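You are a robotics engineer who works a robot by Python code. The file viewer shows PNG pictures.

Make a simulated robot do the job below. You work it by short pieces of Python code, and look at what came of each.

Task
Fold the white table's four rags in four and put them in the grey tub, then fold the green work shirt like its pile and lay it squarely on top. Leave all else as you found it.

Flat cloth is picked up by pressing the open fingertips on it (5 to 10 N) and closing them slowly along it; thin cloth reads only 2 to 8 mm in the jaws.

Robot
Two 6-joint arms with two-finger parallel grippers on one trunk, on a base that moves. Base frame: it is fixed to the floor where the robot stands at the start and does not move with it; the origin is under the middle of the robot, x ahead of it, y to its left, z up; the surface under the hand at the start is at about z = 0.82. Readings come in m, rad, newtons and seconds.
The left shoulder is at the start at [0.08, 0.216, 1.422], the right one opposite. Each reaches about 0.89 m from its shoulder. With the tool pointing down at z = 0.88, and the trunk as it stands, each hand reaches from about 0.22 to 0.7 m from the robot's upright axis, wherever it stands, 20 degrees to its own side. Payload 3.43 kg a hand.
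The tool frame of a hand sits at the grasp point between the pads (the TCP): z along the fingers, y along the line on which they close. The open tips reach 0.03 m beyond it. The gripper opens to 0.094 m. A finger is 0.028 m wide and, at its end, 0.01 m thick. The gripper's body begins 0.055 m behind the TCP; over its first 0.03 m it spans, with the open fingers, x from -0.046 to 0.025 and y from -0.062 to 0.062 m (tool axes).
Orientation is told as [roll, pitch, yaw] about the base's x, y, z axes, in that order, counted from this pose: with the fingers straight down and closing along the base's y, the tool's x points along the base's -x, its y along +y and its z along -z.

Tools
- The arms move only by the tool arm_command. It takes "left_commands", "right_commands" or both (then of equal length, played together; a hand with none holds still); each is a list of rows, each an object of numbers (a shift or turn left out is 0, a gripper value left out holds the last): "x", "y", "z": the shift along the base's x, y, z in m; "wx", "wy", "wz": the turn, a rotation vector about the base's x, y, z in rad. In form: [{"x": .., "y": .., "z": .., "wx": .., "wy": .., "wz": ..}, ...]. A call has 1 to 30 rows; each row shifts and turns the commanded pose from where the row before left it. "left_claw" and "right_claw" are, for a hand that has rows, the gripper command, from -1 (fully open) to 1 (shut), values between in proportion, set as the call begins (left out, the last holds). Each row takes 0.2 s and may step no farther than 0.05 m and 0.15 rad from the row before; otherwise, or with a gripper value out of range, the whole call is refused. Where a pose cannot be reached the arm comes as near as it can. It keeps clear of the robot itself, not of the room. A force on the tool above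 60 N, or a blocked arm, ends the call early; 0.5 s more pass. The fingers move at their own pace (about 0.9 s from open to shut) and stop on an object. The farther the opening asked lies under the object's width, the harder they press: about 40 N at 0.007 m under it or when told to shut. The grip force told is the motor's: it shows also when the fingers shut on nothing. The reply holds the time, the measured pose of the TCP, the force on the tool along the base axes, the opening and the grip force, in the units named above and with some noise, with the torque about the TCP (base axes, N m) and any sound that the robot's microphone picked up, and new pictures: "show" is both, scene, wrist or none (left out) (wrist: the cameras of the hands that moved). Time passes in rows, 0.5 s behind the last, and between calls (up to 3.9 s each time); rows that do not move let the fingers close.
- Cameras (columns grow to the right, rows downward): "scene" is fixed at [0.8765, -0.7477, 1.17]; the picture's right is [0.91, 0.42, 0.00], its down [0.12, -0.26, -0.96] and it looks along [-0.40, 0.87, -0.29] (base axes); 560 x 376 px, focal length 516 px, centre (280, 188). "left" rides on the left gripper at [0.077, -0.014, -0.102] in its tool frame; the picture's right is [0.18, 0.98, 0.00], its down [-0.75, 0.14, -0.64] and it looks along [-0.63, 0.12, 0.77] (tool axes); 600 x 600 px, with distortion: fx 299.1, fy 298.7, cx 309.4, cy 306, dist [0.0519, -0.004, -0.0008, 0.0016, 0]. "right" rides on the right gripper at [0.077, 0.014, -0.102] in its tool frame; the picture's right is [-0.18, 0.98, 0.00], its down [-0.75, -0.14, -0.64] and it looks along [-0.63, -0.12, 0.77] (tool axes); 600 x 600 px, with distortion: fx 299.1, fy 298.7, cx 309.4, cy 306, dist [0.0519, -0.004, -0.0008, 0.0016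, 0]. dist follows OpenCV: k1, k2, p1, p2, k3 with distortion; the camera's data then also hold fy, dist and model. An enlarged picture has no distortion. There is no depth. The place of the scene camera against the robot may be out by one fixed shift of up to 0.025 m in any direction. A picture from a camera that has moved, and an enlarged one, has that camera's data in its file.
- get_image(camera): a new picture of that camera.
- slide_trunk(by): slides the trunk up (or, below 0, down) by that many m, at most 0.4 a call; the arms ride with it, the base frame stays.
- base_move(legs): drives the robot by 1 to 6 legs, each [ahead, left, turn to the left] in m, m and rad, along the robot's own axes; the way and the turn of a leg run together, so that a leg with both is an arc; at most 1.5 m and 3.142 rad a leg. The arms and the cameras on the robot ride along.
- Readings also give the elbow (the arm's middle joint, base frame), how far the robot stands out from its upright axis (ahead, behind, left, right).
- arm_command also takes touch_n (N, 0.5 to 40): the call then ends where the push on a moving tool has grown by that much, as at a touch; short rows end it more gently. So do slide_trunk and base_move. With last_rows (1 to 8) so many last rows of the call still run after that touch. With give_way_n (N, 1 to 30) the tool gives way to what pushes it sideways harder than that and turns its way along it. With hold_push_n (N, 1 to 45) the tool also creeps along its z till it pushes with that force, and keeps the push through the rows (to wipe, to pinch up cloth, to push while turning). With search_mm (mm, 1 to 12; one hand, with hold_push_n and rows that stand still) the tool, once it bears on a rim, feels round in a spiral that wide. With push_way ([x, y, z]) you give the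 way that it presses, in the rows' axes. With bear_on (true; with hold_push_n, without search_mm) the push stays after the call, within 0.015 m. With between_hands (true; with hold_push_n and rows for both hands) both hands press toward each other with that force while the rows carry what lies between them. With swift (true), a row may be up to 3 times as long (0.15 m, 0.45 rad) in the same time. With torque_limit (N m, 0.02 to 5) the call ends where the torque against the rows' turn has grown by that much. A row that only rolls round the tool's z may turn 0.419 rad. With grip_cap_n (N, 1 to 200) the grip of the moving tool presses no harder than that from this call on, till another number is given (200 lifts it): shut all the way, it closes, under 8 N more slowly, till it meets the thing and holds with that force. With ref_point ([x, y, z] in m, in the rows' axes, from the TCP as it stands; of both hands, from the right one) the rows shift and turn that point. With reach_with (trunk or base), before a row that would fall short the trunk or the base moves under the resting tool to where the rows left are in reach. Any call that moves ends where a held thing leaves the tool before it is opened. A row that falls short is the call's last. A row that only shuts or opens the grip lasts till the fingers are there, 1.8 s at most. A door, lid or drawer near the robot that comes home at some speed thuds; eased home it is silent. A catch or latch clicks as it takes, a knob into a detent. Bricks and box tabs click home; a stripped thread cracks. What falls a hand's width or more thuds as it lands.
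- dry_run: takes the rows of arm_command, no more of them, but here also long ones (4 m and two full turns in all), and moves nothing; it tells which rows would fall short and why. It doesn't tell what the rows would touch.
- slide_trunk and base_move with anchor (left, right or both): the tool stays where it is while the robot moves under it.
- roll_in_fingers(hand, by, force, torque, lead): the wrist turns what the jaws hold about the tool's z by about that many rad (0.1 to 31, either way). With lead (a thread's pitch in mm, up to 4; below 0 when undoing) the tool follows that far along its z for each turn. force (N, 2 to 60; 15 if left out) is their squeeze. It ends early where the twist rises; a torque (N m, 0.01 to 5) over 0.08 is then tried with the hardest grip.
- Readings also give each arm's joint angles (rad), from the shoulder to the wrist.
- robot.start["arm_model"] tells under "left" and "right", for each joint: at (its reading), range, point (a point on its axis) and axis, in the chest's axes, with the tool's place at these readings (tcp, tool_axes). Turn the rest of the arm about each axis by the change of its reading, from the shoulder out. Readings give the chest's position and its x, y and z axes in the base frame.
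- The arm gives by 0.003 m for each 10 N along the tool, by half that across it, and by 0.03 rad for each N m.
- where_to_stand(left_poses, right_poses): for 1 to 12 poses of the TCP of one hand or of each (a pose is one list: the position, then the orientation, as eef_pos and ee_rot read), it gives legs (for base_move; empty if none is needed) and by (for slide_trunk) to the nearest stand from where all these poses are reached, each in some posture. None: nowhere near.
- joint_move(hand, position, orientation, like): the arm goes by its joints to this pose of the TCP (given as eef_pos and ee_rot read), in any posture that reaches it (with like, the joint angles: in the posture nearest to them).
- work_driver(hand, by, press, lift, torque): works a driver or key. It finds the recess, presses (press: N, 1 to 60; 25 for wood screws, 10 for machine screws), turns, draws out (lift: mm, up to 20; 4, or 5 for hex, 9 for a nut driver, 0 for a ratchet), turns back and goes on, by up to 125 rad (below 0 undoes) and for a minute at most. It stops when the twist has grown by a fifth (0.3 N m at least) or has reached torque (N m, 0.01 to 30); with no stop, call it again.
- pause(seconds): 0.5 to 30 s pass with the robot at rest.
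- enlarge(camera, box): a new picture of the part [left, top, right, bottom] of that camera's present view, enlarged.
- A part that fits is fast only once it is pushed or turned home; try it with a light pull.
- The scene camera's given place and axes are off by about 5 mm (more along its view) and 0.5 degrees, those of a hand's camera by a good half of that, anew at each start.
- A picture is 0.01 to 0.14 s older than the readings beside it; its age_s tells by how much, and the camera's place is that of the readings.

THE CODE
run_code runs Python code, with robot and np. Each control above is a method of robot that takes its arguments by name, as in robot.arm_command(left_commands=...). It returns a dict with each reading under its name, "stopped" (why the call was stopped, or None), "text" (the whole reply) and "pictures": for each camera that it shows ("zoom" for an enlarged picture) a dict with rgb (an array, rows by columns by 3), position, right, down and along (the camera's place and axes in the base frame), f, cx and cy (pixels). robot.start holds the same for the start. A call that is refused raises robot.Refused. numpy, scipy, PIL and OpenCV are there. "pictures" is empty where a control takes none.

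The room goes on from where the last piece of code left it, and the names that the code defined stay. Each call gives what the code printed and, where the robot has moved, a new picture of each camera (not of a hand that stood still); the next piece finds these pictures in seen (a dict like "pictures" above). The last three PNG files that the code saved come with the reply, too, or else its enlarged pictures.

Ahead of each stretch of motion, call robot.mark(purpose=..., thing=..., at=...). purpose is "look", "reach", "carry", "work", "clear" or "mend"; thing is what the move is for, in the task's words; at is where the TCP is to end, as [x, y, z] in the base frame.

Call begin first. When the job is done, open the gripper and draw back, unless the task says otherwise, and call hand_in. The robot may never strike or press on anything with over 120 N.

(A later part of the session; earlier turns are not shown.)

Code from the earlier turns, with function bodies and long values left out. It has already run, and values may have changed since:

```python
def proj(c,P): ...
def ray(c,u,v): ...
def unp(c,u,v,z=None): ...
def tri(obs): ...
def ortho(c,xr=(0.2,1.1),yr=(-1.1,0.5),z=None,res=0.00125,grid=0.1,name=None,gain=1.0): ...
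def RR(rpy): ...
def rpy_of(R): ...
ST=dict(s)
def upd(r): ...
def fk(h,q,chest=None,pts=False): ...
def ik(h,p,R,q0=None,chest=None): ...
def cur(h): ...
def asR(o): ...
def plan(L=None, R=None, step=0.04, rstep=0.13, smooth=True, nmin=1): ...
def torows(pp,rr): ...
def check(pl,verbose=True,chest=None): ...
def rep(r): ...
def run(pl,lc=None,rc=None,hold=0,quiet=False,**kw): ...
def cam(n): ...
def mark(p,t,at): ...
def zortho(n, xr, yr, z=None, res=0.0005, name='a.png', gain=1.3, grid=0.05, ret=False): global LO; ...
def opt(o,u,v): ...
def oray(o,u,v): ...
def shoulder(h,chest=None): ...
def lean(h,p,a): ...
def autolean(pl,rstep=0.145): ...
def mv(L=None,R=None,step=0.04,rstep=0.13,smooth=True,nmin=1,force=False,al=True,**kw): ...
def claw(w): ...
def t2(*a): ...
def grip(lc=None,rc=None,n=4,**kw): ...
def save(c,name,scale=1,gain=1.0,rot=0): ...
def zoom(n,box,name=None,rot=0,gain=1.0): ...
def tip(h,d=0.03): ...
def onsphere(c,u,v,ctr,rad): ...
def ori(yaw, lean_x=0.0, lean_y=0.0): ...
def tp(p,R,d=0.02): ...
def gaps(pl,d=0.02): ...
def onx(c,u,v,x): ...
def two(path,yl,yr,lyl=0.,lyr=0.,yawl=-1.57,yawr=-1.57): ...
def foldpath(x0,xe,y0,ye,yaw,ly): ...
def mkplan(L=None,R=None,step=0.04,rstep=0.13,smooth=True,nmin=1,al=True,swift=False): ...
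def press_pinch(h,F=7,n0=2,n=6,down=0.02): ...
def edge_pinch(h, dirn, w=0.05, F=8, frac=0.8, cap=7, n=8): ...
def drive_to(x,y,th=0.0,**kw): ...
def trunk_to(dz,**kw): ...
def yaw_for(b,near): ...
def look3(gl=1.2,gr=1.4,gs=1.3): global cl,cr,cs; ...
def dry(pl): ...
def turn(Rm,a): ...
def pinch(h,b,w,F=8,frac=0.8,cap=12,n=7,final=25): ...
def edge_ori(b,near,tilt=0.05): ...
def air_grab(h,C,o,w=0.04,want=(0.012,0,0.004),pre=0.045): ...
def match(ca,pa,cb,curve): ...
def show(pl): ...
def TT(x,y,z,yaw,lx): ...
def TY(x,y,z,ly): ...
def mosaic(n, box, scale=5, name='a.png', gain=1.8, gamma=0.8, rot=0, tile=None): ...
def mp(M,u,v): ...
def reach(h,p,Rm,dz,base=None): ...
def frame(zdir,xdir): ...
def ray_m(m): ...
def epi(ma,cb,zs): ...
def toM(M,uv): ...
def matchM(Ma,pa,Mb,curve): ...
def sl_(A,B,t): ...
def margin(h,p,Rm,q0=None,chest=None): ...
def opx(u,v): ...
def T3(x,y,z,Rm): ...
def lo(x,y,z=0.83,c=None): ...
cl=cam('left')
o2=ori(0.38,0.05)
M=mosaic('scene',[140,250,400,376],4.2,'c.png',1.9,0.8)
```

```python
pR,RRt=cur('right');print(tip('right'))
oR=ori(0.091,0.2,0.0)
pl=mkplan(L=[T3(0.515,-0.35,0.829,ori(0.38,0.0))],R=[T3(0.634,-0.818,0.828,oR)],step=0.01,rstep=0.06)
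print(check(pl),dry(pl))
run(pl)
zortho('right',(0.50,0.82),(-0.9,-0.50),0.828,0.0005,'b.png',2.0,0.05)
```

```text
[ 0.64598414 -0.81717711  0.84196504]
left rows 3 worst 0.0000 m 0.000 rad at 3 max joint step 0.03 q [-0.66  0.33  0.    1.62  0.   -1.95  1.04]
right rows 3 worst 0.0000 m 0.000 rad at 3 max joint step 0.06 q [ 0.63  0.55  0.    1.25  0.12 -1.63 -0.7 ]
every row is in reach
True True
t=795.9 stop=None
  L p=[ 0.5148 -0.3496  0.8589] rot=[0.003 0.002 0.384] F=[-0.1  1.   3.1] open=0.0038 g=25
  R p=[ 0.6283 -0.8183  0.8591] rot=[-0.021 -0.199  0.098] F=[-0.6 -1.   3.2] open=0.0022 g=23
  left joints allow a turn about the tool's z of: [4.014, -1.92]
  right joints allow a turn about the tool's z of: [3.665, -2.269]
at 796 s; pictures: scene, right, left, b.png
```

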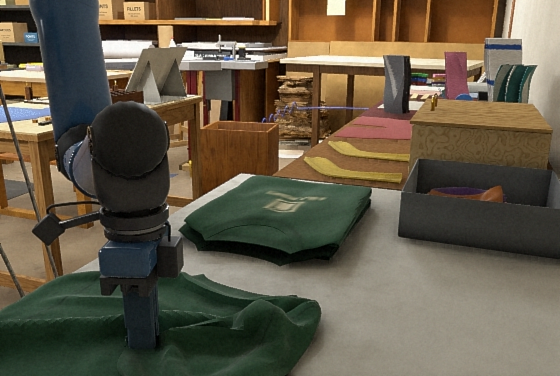

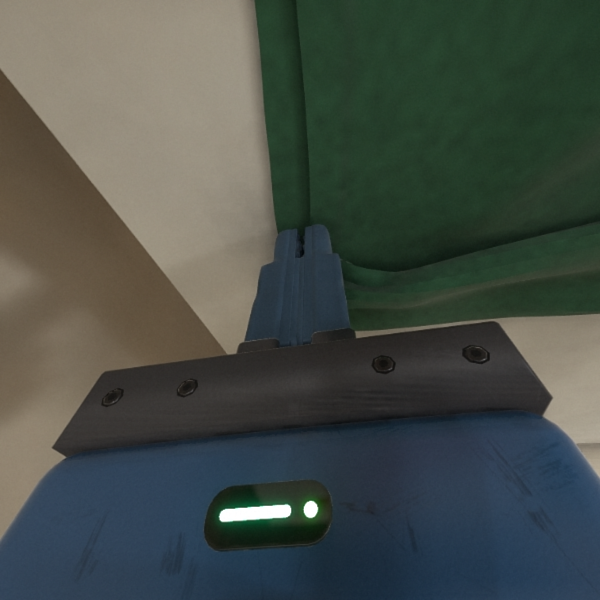

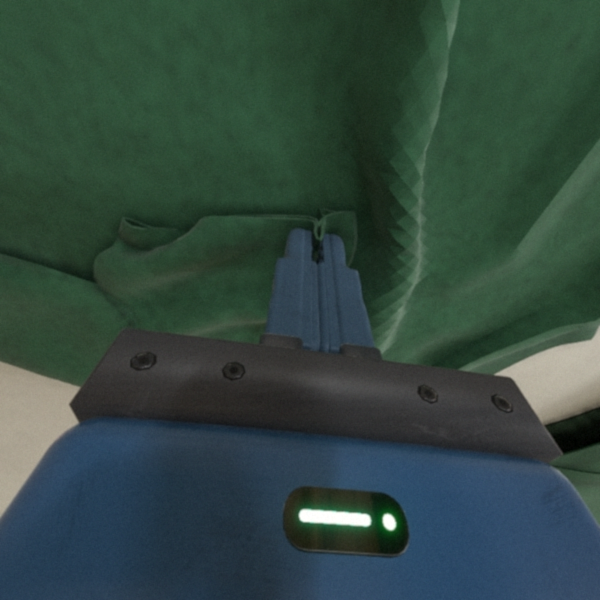

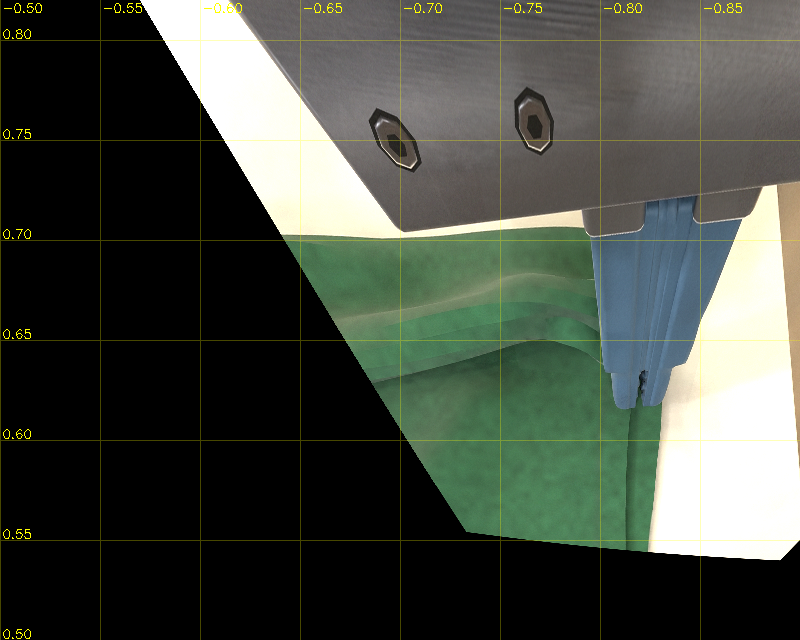

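```python
mark('clear','green work shirt',[0.48,-0.34,1.0])
grip(lc=claw(0.036),rc=claw(0.034),n=4)
pl=mkplan(L=[((0.515,-0.35,0.90),ori(0.38,0.03)),((0.50,-0.34,0.99),ori(0.2,0.25))],R=[((0.622,-0.818,0.90),oR),((0.52,-0.79,1.0),ori(0.1,0.1))],step=0.03)
print(check(pl),dry(pl))
run(pl)
M=mosaic('scene',[0,250,400,376],3,'c.png',1.9,0.8)
zortho('left',(0.38,0.78),(-0.68,-0.12),0.83,0.0006,'a.png',1.7,0.05)
zortho('right',(0.32,0.78),(-0.9,-0.45),0.828,0.0006,'b.png',2.0,0.05)
```

```text
t=798.2 stop=None
  L p=[ 0.515  -0.3501  0.8588] rot=[0.003 0.002 0.384] F=[-0.3  1.2  2.8] open=0.0357 g=0
  R p=[ 0.6283 -0.8184  0.8602] rot=[-0.019 -0.197  0.098] F=[-1.5 -1.1 -0.4] open=0.0343 g=0
  left joints allow a turn about the tool's z of: [4.014, -1.92]
  right joints allow a turn about the tool's z of: [3.665, -2.269]
left rows 7 worst 0.0000 m 0.000 rad at 5 max joint step 0.12 q [-0.75  0.22  0.    2.17 -0.2  -1.96  0.84]
right rows 7 worst 0.0000 m 0.000 rad at 7 max joint step 0.14 q [ 0.7   0.29  0.    2.11  0.08 -1.96 -0.76]
every row is in reach
True True
t=800.8 stop=None
  L p=[ 0.499  -0.3398  0.9906] rot=[-0.25  -0.394  0.265] F=[-2.   1.6 -0.2] open=0.0358 g=0
  R p=[ 0.5196 -0.7893  0.9973] rot=[-0.27  -0.353  0.159] F=[-1.8 -1.   0.3] open=0.0343 g=0
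  left joints allow a turn about the tool's z of: [3.84, -2.094]
  right joints allow a turn about the tool's z of: [3.665, -2.094]
at 801 s; pictures: scene, right, left, c.png, a.png, b.png
```

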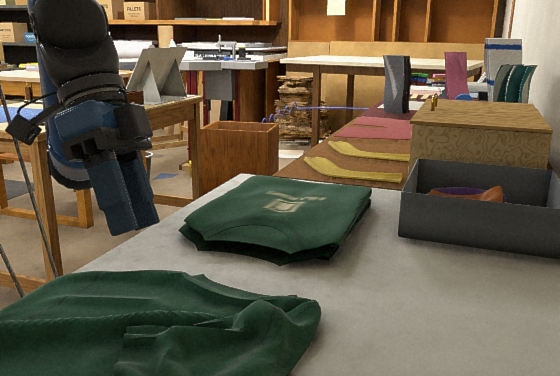

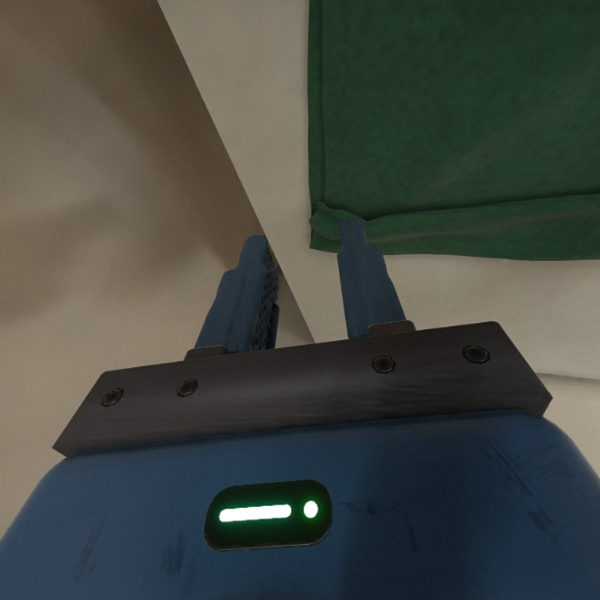

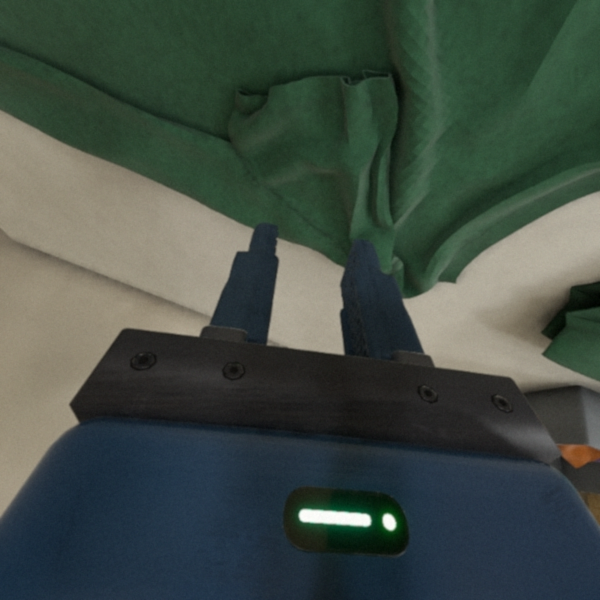

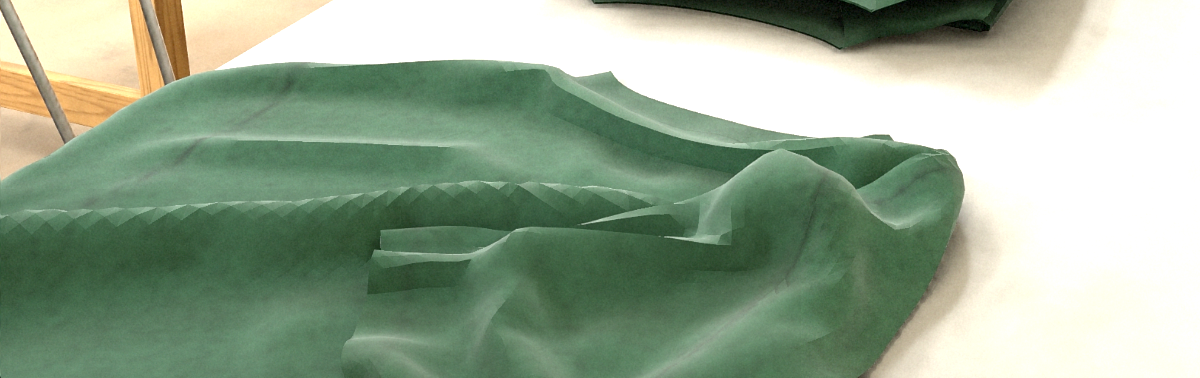

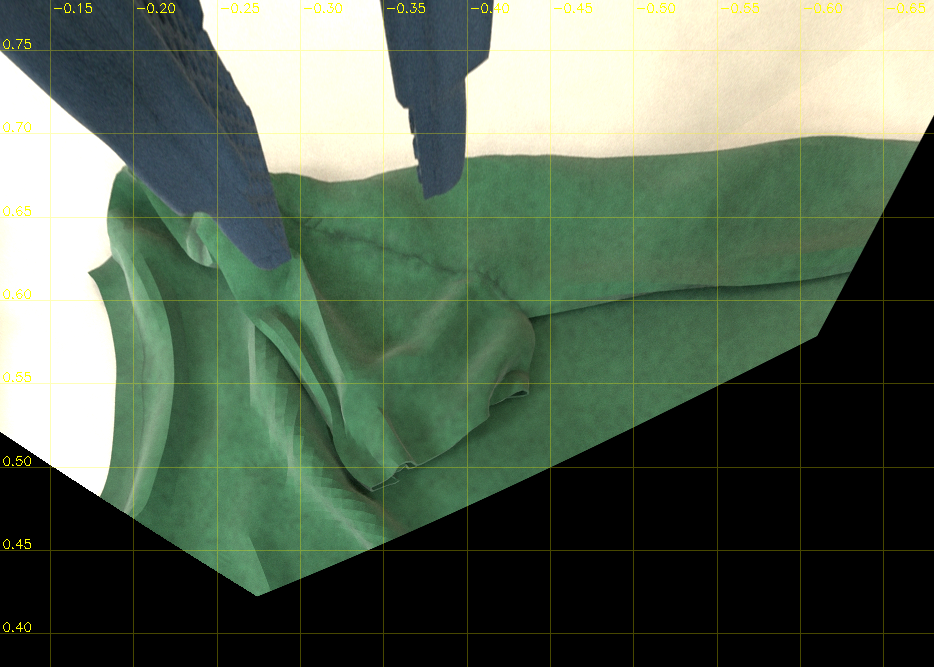

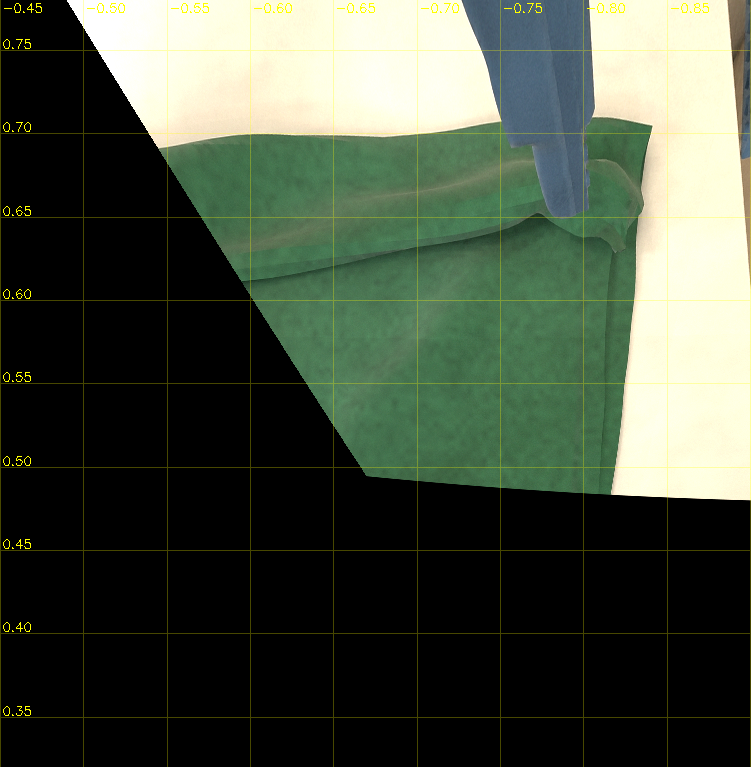

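```python
M=mosaic('scene',[170,165,380,275],5.5,'a.png',1.7,0.8)
M2=mosaic('left',[380,0,600,320],3.2,'b.png',2.2,0.8)
M3=mosaic('scene',[150,260,340,330],6,'c.png',1.7,0.8)
```

```text
at 801 s; pictures: a.png, b.png, c.png
```

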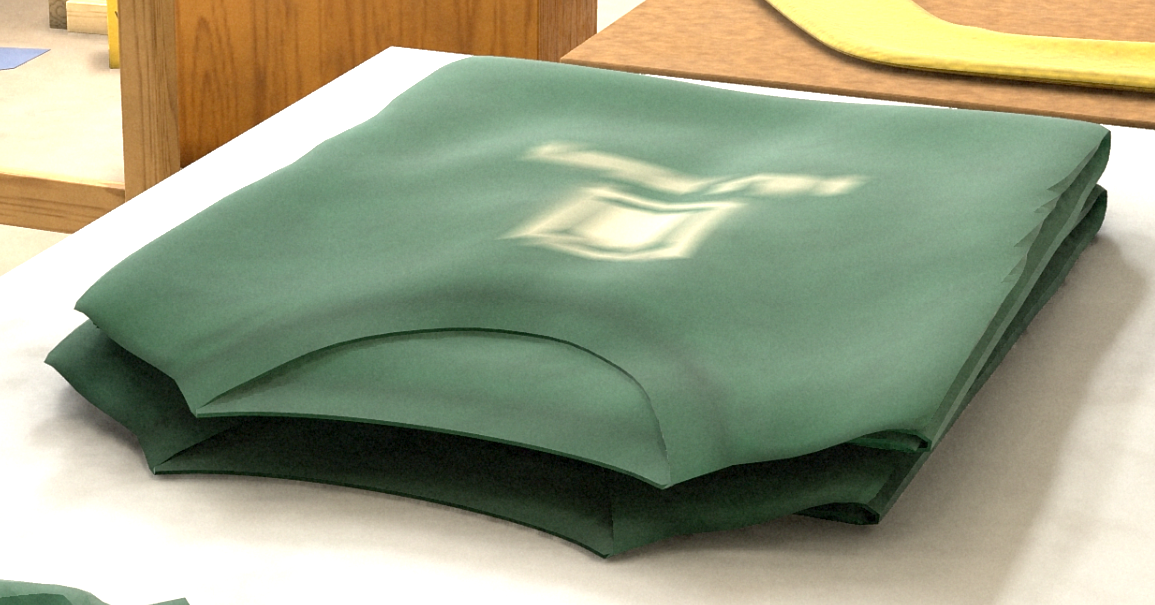

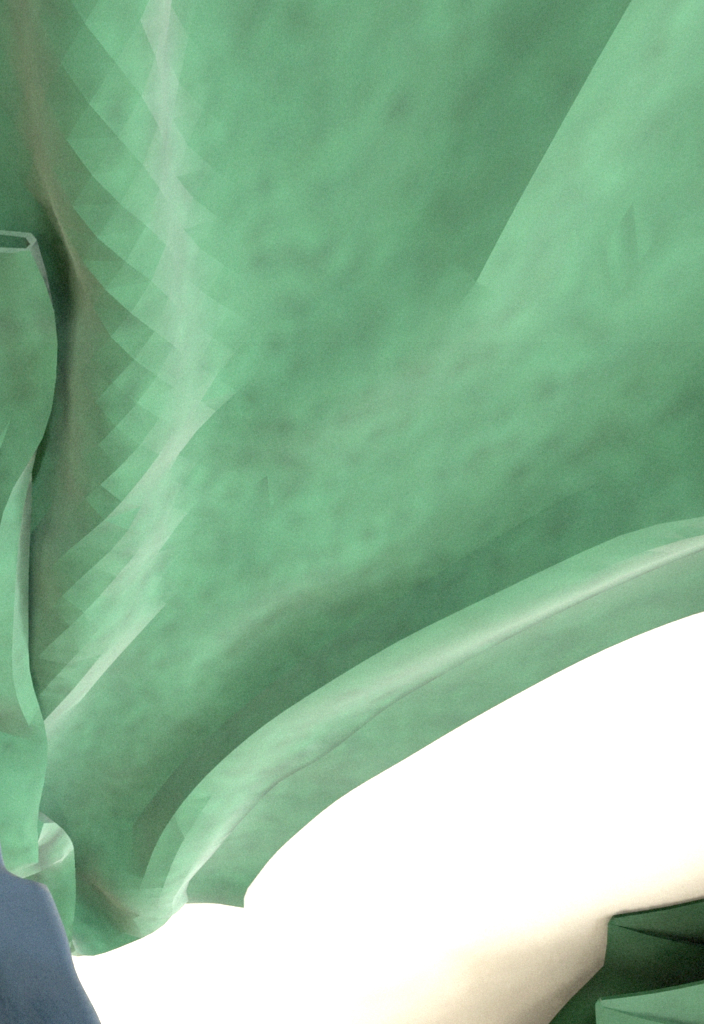

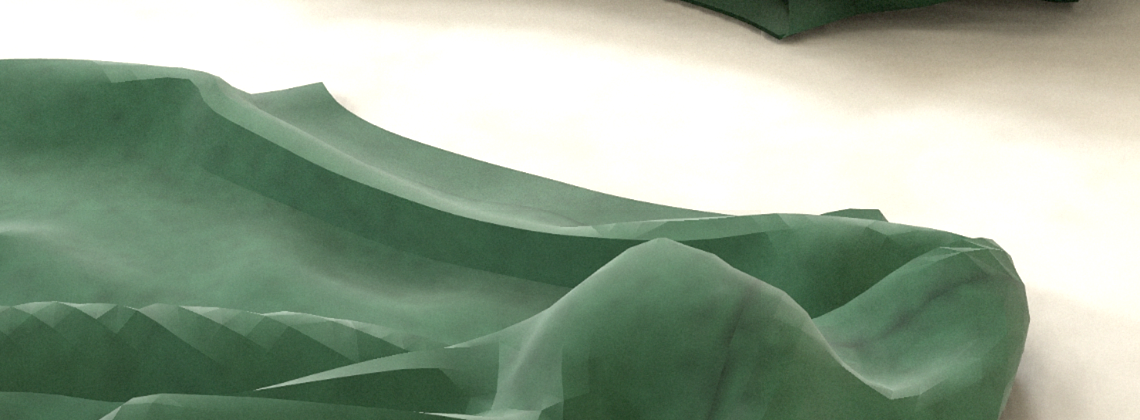

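```python
M=mosaic('scene',[0,255,200,345],5.5,'a.png',1.7,0.8)
cs=cam('scene')
for p in [(100,273),(65,298),(33,315),(72,273),(20,300),(0,310),(204,274),(183,272),(140,270)]:
    print(p,[unp(cs,*p,z).round(3) for z in(0.824,0.835,0.845)])
for bx in (0.03,0.0,-0.03):
  for dz in (-0.06,0.0,0.05):
    print('base',bx,dz)
    for h,p,y in [('left',(0.335,-0.24,0.854),-1.57),('left',(0.335,-0.24,0.90),-1.57),('left',(0.42,-0.24,0.95),-1.57),('left',(0.62,-0.30,0.87),-1.57),('right',(0.37,-0.81,0.854),1.57),('right',(0.44,-0.81,0.95),1.57),('right',(0.52,-0.81,0.86),1.57)]:
        print('   ',h,p,reach(h,p,ori(y),dz,(bx,-0.2855)))
```

```text
rray([ 0.401, -0.21 ,  0.835]), array([ 0.416, -0.226,  0.845])]
base 0.03 -0.06
    left (0.335, -0.24, 0.854) (array([-0.65, -0.19,  0.  ,  2.06,  0.  , -1.88, -0.92]), np.float64(0.0), np.float64(0.0))
    left (0.335, -0.24, 0.9) (array([-0.65, -0.16,  0.  ,  2.18,  0.  , -2.01, -0.92]), np.float64(0.0018), np.float64(0.014))
    left (0.42, -0.24, 0.95) (array([-0.51,  0.02,  0.  ,  2.11,  0.  , -2.01, -1.07]), np.float64(0.0162), np.float64(0.123))
    left (0.62, -0.3, 0.87) (array([-0.43,  0.62,  0.  ,  1.02,  0.  , -1.64, -1.15]), np.float64(0.0), np.float64(0.0))
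    right (0.37, -0.81, 0.854) (array([ 0.88,  0.14,  0.  ,  1.7 ,  0.  , -1.85, -2.44]), np.float64(0.0), np.float64(0.0))
    right (0.44, -0.81, 0.95) (array([ 0.76,  0.31,  0.  ,  1.75, -0.  , -2.01, -2.32]), np.float64(0.0092), np.float64(0.057))
    right (0.52, -0.81, 0.86) (array([ 0.65,  0.46,  0.  ,  1.26, -0.  , -1.72, -2.22]), np.float64(0.0), np.float64(0.0))
base 0.03 0.0
    left (0.335, -0.24, 0.854) (array([-0.65, -0.2 ,  0.  ,  1.89,  0.  , -1.68, -0.92]), np.float64(0.0), np.float64(0.0))
    left (0.335, -0.24, 0.9) (array([-0.65, -0.19,  0.  ,  2.02,  0.  , -1.83, -0.92]), np.float64(0.0), np.float64(0.0))
    left (0.42, -0.24, 0.95) (array([-0.51,  0.03,  0.  ,  1.95,  0.  , -1.98, -1.07]), np.float64(0.0), np.float64(0.0))
    left (0.62, -0.3, 0.87) (array([-0.43,  0.66,  0.  ,  0.76,  0.  , -1.42, -1.15]), np.float64(0.0), np.float64(0.0))
    right (0.37, -0.81, 0.854) (array([ 0.88,  0.13,  0.  ,  1.53,  0.  , -1.66, -2.44]), np.float64(0.0), np.float64(0.0))
    right (0.44, -0.81, 0.95) (array([ 0.76,  0.29,  0.  ,  1.61, -0.  , -1.91, -2.32]), np.float64(0.0), np.float64(0.0))
    right (0.52, -0.81, 0.86) (array([ 0.65,  0.47,  0.  ,  1.06, -0.  , -1.53, -2.22]), np.float64(0.0), np.float64(0.0))
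base 0.03 0.05
    left (0.335, -0.24, 0.854) (array([-0.65, -0.19,  0.  ,  1.72,  0.  , -1.53, -0.92]), np.float64(0.0), np.float64(0.0))
    left (0.335, -0.24, 0.9) (array([-0.65, -0.2 ,  0.  ,  1.87,  0.  , -1.67, -0.92]), np.float64(0.0), np.float64(0.0))
    left (0.42, -0.24, 0.95) (array([-0.51,  0.  ,  0.  ,  1.83,  0.  , -1.83, -1.07]), np.float64(0.0), np.float64(0.0))
    left (0.62, -0.3, 0.87) (array([-0.43,  0.85,  0.  ,  0.22,  0.  , -1.06, -1.15]), np.float64(0.0018), np.float64(0.007))
    right (0.37, -0.81, 0.854) (array([ 0.88,  0.15,  0.  ,  1.35,  0.  , -1.5 , -2.44]), np.float64(0.0), np.float64(0.0))
    right (0.44, -0.81, 0.95) (array([ 0.76,  0.27,  0.  ,  1.48, -0.  , -1.76, -2.32]), np.float64(0.0), np.float64(0.0))
    right (0.52, -0.81, 0.86) (array([ 0.65,  0.53,  0.  ,  0.8 , -0.  , -1.33, -2.22]), np.float64(0.0), np.float64(0.0))
base 0.0 -0.06
    left (0.335, -0.24, 0.854) (array([-0.59, -0.12,  0.  ,  2.  ,  0.  , -1.88, -0.98]), np.float64(0.0), np.float64(0.0))
    left (0.335, -0.24, 0.9) (array([-0.59, -0.09,  0.  ,  2.12,  0.  , -2.01, -0.98]), np.float64(0.002), np.float64(0.015))
    left (0.42, -0.24, 0.95) (array([-0.47,  0.09,  0.  ,  2.02,  0.  , -2.01, -1.11]), np.float64(0.0153), np.float64(0.112))
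    left (0.62, -0.3, 0.87) (array([-0.41,  0.74,  0.  ,  0.81,  0.  , -1.55, -1.17]), np.float64(0.0), np.float64(0.0))
    right (0.37, -0.81, 0.854) (array([ 0.82,  0.2 ,  0.  ,  1.63, -0.  , -1.83, -2.39]), np.float64(0.0), np.float64(0.0))
    right (0.44, -0.81, 0.95) (array([ 0.71,  0.38,  0.  ,  1.65, -0.  , -2.01, -2.28]), np.float64(0.0055), np.float64(0.031))
    right (0.52, -0.81, 0.86) (array([ 0.62,  0.54,  0.  ,  1.13, -0.  , -1.67, -2.18]), np.float64(0.0), np.float64(0.0))
base 0.0 0.0
    left (0.335, -0.24, 0.854) (array([-0.59, -0.13,  0.  ,  1.82,  0.  , -1.69, -0.98]), np.float64(0.0), np.float64(0.0))
    left (0.335, -0.24, 0.9) (array([-0.59, -0.12,  0.  ,  1.96,  0.  , -1.83, -0.98]), np.float64(0.0), np.float64(0.0))
    left (0.42, -0.24, 0.95) (array([-0.47,  0.1 ,  0.  ,  1.87,  0.  , -1.97, -1.11]), np.float64(0.0), np.float64(0.0))
    left (0.62, -0.3, 0.87) (array([-0.41,  0.88,  0.  ,  0.33,  0.  , -1.21, -1.17]), np.float64(0.0), np.float64(0.0))
    right (0.37, -0.81, 0.854) (array([ 0.82,  0.19,  0.  ,  1.45, -0.  , -1.64, -2.39]), np.float64(0.0), np.float64(0.0))
    right (0.44, -0.81, 0.95) (array([ 0.71,  0.35,  0.  ,  1.52, -0.  , -1.88, -2.28]), np.float64(0.0), np.float64(0.0))
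    right (0.52, -0.81, 0.86) (array([ 0.62,  0.57,  0.  ,  0.9 , -0.  , -1.46, -2.18]), np.float64(0.0), np.float64(0.0))
base 0.0 0.05
    left (0.335, -0.24, 0.854) (array([-0.59, -0.12,  0.  ,  1.66,  0.  , -1.53, -0.98]), np.float64(0.0), np.float64(0.0))
    left (0.335, -0.24, 0.9) (array([-0.59, -0.13,  0.  ,  1.81,  0.  , -1.68, -0.98]), np.float64(0.0), np.float64(0.0))
    left (0.42, -0.24, 0.95) (array([-0.47,  0.08,  0.  ,  1.74,  0.  , -1.82, -1.11]), np.float64(0.0), np.float64(0.0))
    left (0.62, -0.3, 0.87) (array([-0.41,  0.86,  0.  ,  0.22,  0.  , -1.02, -1.17]), np.float64(0.0154), np.float64(0.062))
    right (0.37, -0.81, 0.854) (array([ 0.82,  0.21,  0.  ,  1.27, -0.  , -1.48, -2.39]), np.float64(0.0), np.float64(0.0))
    right (0.44, -0.81, 0.95) (array([ 0.71,  0.34,  0.  ,  1.39, -0.  , -1.73, -2.28]), np.float64(0.0), np.float64(0.0))
    right (0.52, -0.81, 0.86) (array([ 0.62,  0.66,  0.  ,  0.56, -0.  , -1.22, -2.18]), np.float64(0.0), np.float64(0.0))
base -0.03 -0.06
    left (0.335, -0.24, 0.854) (array([-0.54, -0.05,  0.  ,  1.93,  0.  , -1.88, -1.03]), np.float64(0.0), np.float64(0.0))
    left (0.335, -0.24, 0.9) (array([-0.54, -0.02,  0.  ,  2.04,  0.  , -2.01, -1.03]), np.float64(0.0017), np.float64(0.012))
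    left (0.42, -0.24, 0.95) (array([-0.43,  0.18,  0.  ,  1.93,  0.  , -2.01, -1.14]), np.float64(0.0137), np.float64(0.095))
    left (0.62, -0.3, 0.87) (array([-0.39,  0.93,  0.  ,  0.45,  0.  , -1.37, -1.19]), np.float64(0.0), np.float64(0.0))
    right (0.37, -0.81, 0.854) (array([ 0.77,  0.26,  0.  ,  1.55, -0.  , -1.81, -2.34]), np.float64(0.0), np.float64(0.0))
    right (0.44, -0.81, 0.95) (array([ 0.67,  0.46,  0.  ,  1.55, -0.  , -2.01, -2.24]), np.float64(0.0003), np.float64(0.002))
    right (0.52, -0.81, 0.86) (array([ 0.59,  0.63,  0.  ,  0.97, -0.  , -1.61, -2.15]), np.float64(0.0), np.float64(0.0))
base -0.03 0.0
    left (0.335, -0.24, 0.854) (array([-0.54, -0.06,  0.  ,  1.75,  0.  , -1.69, -1.03]), np.float64(0.0), np.float64(0.0))
    left (0.335, -0.24, 0.9) (array([-0.54, -0.06,  0.  ,  1.89,  0.  , -1.83, -1.03]), np.float64(0.0), np.float64(0.0))
    left (0.42, -0.24, 0.95) (array([-0.43,  0.18,  0.  ,  1.77,  0.  , -1.95, -1.14]), np.float64(0.0), np.float64(0.0))
    left (0.62, -0.3, 0.87) (array([-0.39,  0.95,  0.  ,  0.22,  0.  , -1.11, -1.19]), np.float64(0.0131), np.float64(0.056))
    right (0.37, -0.81, 0.854) (array([ 0.77,  0.25,  0.  ,  1.37, -0.  , -1.62, -2.34]), np.float64(0.0), np.float64(0.0))
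    right (0.44, -0.81, 0.95) (array([ 0.67,  0.42,  0.  ,  1.42, -0.  , -1.84, -2.24]), np.float64(0.0), np.float64(0.0))
    right (0.52, -0.81, 0.86) (array([ 0.59,  0.69,  0.  ,  0.68, -0.  , -1.37, -2.15]), np.float64(0.0), np.float64(0.0))
base -0.03 0.05
    left (0.335, -0.24, 0.854) (array([-0.54, -0.05,  0.  ,  1.59,  0.  , -1.53, -1.03]), np.float64(0.0), np.float64(0.0))
    left (0.335, -0.24, 0.9) (array([-0.54, -0.06,  0.  ,  1.74,  0.  , -1.68, -1.03]), np.float64(0.0), np.float64(0.0))
    left (0.42, -0.24, 0.95) (array([-0.43,  0.15,  0.  ,  1.65,  0.  , -1.8 , -1.14]), np.float64(0.0), np.float64(0.0))
    left (0.62, -0.3, 0.87) (array([-0.39,  0.88,  0.  ,  0.22,  0.  , -0.98, -1.19]), np.float64(0.0298), np.float64(0.116))
    right (0.37, -0.81, 0.854) (array([ 0.77,  0.27,  0.  ,  1.18, -0.  , -1.45, -2.34]), np.float64(0.0), np.float64(0.0))
    right (0.44, -0.81, 0.95) (array([ 0.67,  0.41,  0.  ,  1.28, -0.  , -1.69, -2.24]), np.float64(0.0), np.float64(0.0))
    right (0.52, -0.81, 0.86) (array([ 0.59,  0.84,  0.  ,  0.22, -0.  , -1.03, -2.15]), np.float64(0.0061), np.float64(0.025))
at 801 s; pictures: a.png
```

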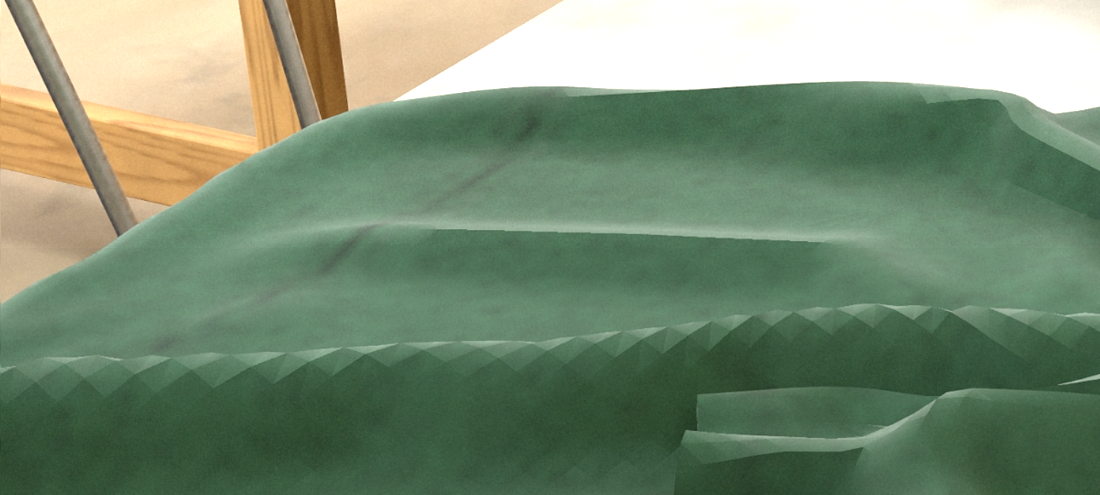

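```python
for p in [(100,273),(96,278),(65,298),(33,315),(72,273),(20,300),(0,310),(204,274),(183,272),(140,270)]:
    print(p,[unp(cs,*p,z).round(3).tolist() for z in(0.824,0.835,0.845)])
print(robot.where_to_stand(left_poses=[[0.325,-0.25,0.854,0,0,-1.57],[0.325,-0.25,0.91,0,0,-1.57],[0.5,-0.25,0.87,0,0,-1.57],[0.62,-0.30,0.87,0,-0.2,-1.57]],right_poses=[[0.37,-0.81,0.854,0,0,1.57],[0.37,-0.81,0.91,0,0,1.57],[0.44,-0.81,0.95,0,0,1.57],[0.52,-0.81,0.86,0,0,1.57]])['text'])
print(ST['stands out'],ST['right_elbow'],ST['left_elbow'])
```

```text
(100, 273) [[0.338, -0.225, 0.824], [0.355, -0.242, 0.835], [0.371, -0.257, 0.845]]
(96, 278) [[0.345, -0.24, 0.824], [0.362, -0.256, 0.835], [0.377, -0.271, 0.845]]
(65, 298) [[0.35, -0.303, 0.824], [0.367, -0.317, 0.835], [0.382, -0.33, 0.845]]
(33, 315) [[0.347, -0.352, 0.824], [0.364, -0.365, 0.835], [0.379, -0.376, 0.845]]
(72, 273) [[0.3, -0.243, 0.824], [0.319, -0.259, 0.835], [0.335, -0.273, 0.845]]
(20, 300) [[0.299, -0.332, 0.824], [0.318, -0.346, 0.835], [0.334, -0.358, 0.845]]
(0, 310) [[0.298, -0.362, 0.824], [0.316, -0.374, 0.835], [0.333, -0.385, 0.845]]
(204, 274) [[0.481, -0.163, 0.824], [0.494, -0.181, 0.835], [0.505, -0.198, 0.845]]
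(183, 272) [[0.449, -0.17, 0.824], [0.462, -0.189, 0.835], [0.475, -0.205, 0.845]]
(140, 270) [[0.386, -0.192, 0.824], [0.401, -0.21, 0.835], [0.416, -0.226, 0.845]]
legs: [[0.075, 0.0, 0.0]]
by: 0.1
[0.47, 0.39, 0.38, 0.54] [0.257, -0.589, 0.975] [0.233, -0.146, 0.966]
at 801 s; pictures: scene
```

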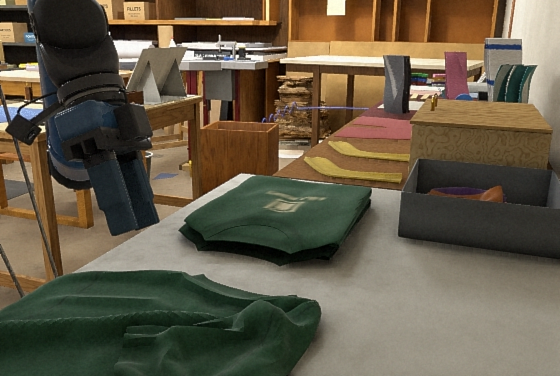

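```python
mark('reach','green work shirt (near side)',[0.335,-0.25,0.854])
trunk_to(-0.01)
pl=mkplan(L=[((0.40,-0.28,0.99),ori(-0.8,0.05)),((0.335,-0.25,0.93),ori(-1.57)),((0.335,-0.25,0.854),ori(-1.57))],R=[((0.44,-0.80,1.0),ori(0.8,0.05)),((0.37,-0.81,0.93),ori(1.57)),((0.37,-0.81,0.854),ori(1.57))],step=0.035)
print(check(pl),dry(pl))
```

```text
t=802.6 stop=None
  L p=[ 0.4995 -0.3398  1.0898] rot=[-0.25  -0.394  0.265] F=[-0.7  1.8 -1.1] open=0.0358 g=0
  R p=[ 0.5197 -0.7895  1.0963] rot=[-0.27  -0.353  0.159] F=[-1.1 -0.3  0.3] open=0.0343 g=0
left rows 17 worst 0.0000 m 0.000 rad at 13 max joint step 0.13 q [-0.78 -0.27  0.    1.98  0.   -1.71 -0.8 ]
right rows 17 worst 0.0000 m 0.000 rad at 5 max joint step 0.16 q [ 0.96  0.06  0.    1.65  0.   -1.71 -2.52]
every row is in reach
True True
at 803 s; pictures: scene, right, left
```

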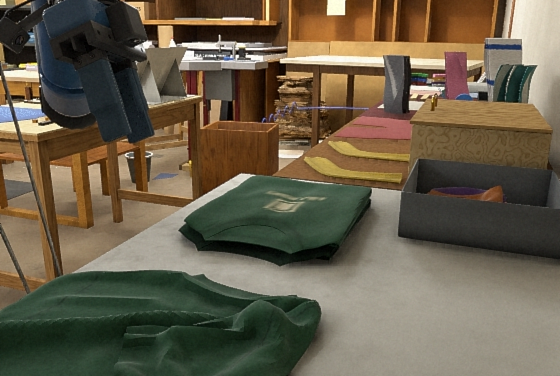

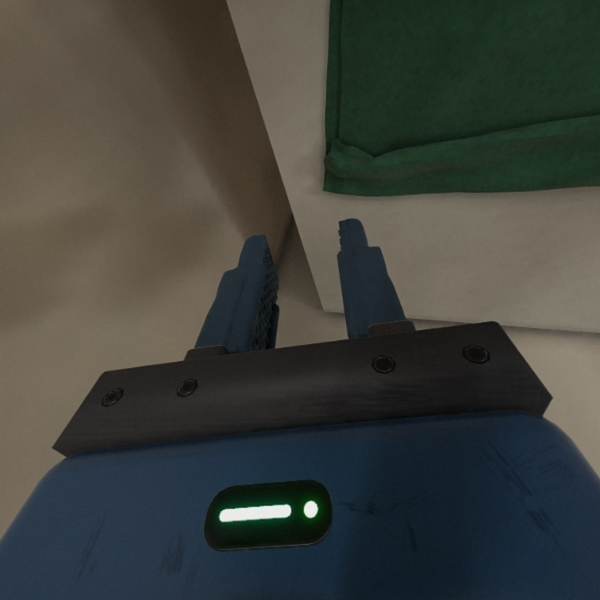

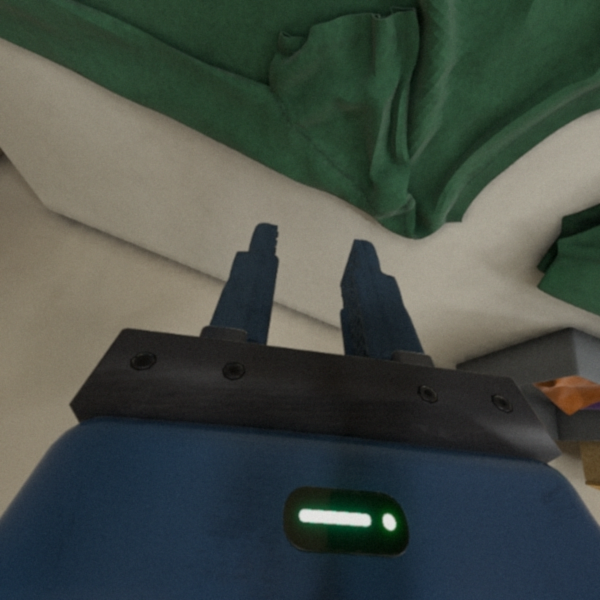

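```python
pl=mkplan(L=[((0.40,-0.28,1.02),ori(-0.8,0.08)),((0.335,-0.24,0.95),ori(-1.57))],R=[((0.44,-0.80,1.03),ori(0.8,0.08)),((0.375,-0.81,0.95),ori(1.57))],step=0.035)
print(check(pl),dry(pl))
run(pl,lc=claw(0.04),rc=claw(0.04))
zortho('left',(0.18,0.58),(-0.56,-0.14),0.828,0.0005,'a.png',1.9,0.02)
zortho('right',(0.22,0.60),(-0.9,-0.50),0.825,0.0005,'b.png',2.2,0.02)
```

```text
left rows 15 worst 0.0000 m 0.000 rad at 5 max joint step 0.12 q [-0.75 -0.26  0.    2.28  0.   -1.97 -0.83]
right rows 15 worst 0.0000 m 0.000 rad at 1 max joint step 0.15 q [ 0.95  0.09  0.    1.92  0.   -1.97 -2.51]
every row is in reach
True True
t=806.5 stop=None
  L p=[ 0.3352 -0.2397  0.9505] rot=[ 0.031 -0.026 -1.569] F=[-0.3  0.5  0.9] open=0.0398 g=0
  R p=[ 0.3757 -0.8099  0.95  ] rot=[-0.028  0.028  1.565] F=[-0.2 -0.4  1.3] open=0.0403 g=0
  left joints allow a turn about the tool's z of: [2.094, -3.84]
  right joints allow a turn about the tool's z of: [5.411, -0.349]
at 807 s; pictures: scene, right, left, a.png, b.png
```

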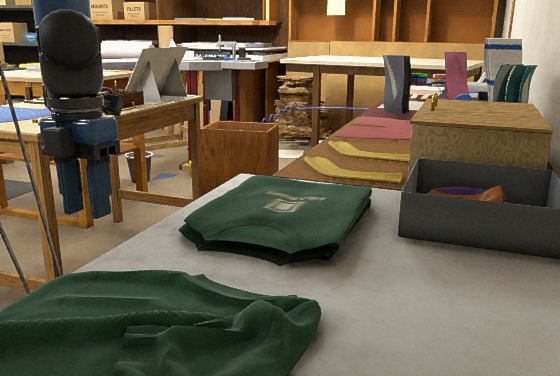

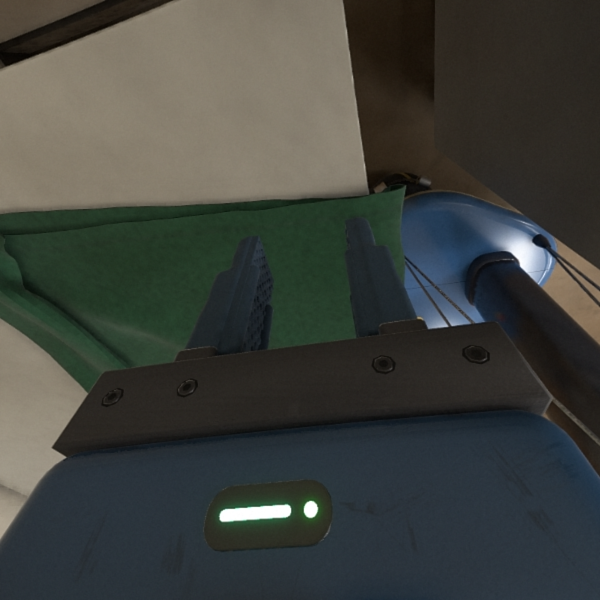

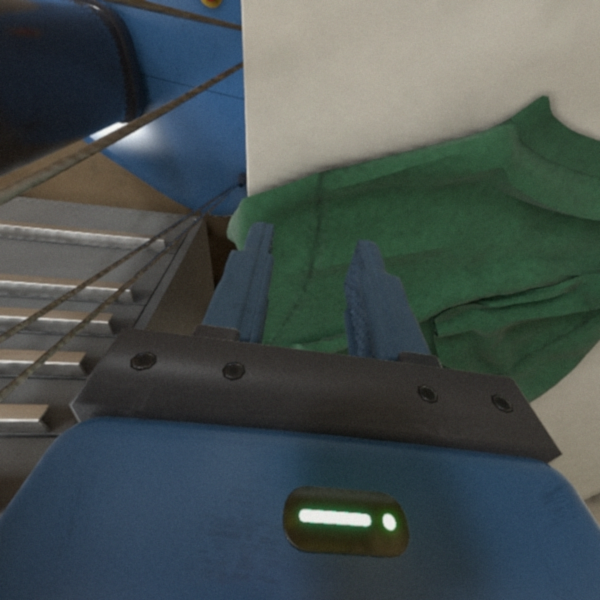

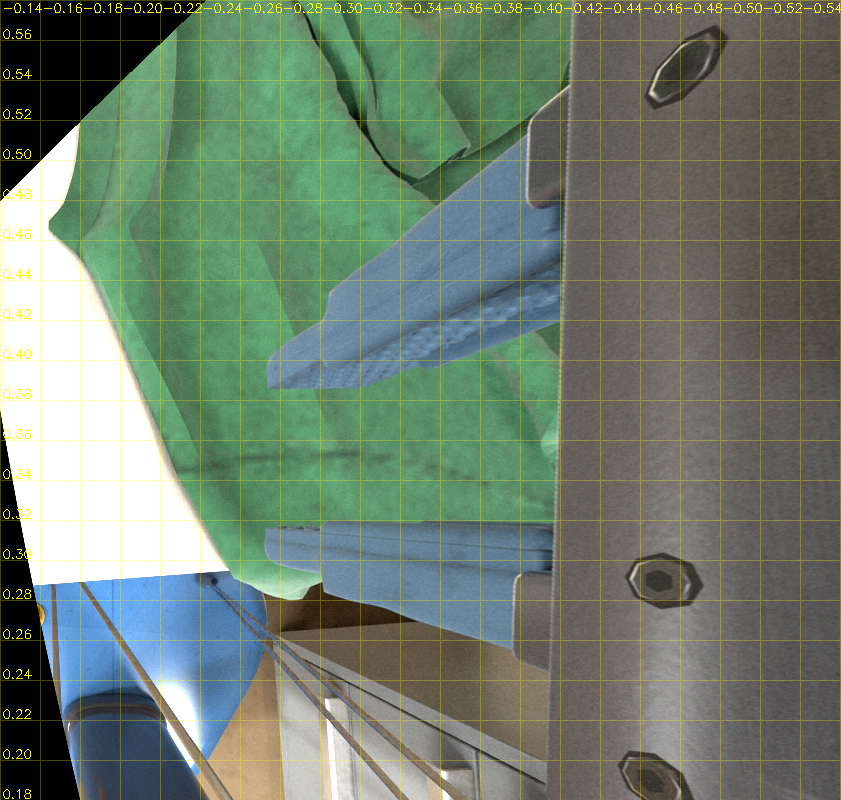

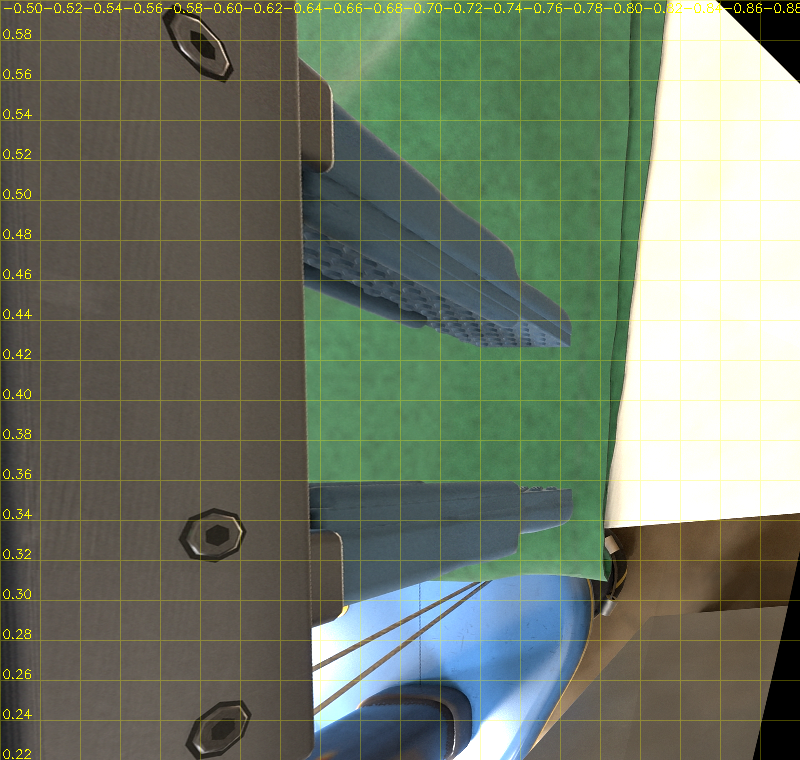

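```python
bL=(0.976,0.219,0);bR=(1,0.0,0)
oL=edge_ori(bL,-1.4,0.0);oR0=edge_ori(bR,1.57,-0.02);oR1=edge_ori(bR,1.57,0.045)
mark('reach','green work shirt (near hem corner and shoulder)',[0.321,-0.787,0.855])
pl=mkplan(L=[((0.331,-0.252,0.90),oL),((0.331,-0.254,0.868),oL)],R=[((0.325,-0.79,0.90),oR0),((0.321,-0.787,0.868),oR0)],step=0.025)
print(check(pl),dry(pl))
run(pl,lc=claw(0.036),rc=claw(0.052))
zortho('left',(0.26,0.42),(-0.36,-0.19),0.825,0.0002,'a.png',1.9,0.02)
zortho('right',(0.26,0.42),(-0.86,-0.70),0.823,0.0002,'b.png',2.2,0.02)
print(ST['right_elbow'])
```

```text
left rows 5 worst 0.0000 m 0.000 rad at 5 max joint step 0.08 q [-0.8  -0.27  0.    2.02  0.   -1.75 -0.56]
right rows 5 worst 0.0000 m 0.000 rad at 2 max joint step 0.07 q [ 1.03 -0.06  0.    1.82 -0.02 -1.78 -2.6 ]
every row is in reach
True True
t=808.0 stop=None
  L p=[ 0.3311 -0.2542  0.8678] rot=[-0.005 -0.002 -1.356] F=[-0.8  0.1  1.4] open=0.0358 g=0
  R p=[ 0.3207 -0.7862  0.8686] rot=[0.019 0.005 1.573] F=[-1.8 -0.5  1.4] open=0.0524 g=0
  left joints allow a turn about the tool's z of: [2.443, -3.491]
  right joints allow a turn about the tool's z of: [5.585, -0.349]
[0.159, -0.513, 1.047]
at 808 s; pictures: scene, right, left, a.png, b.png
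```

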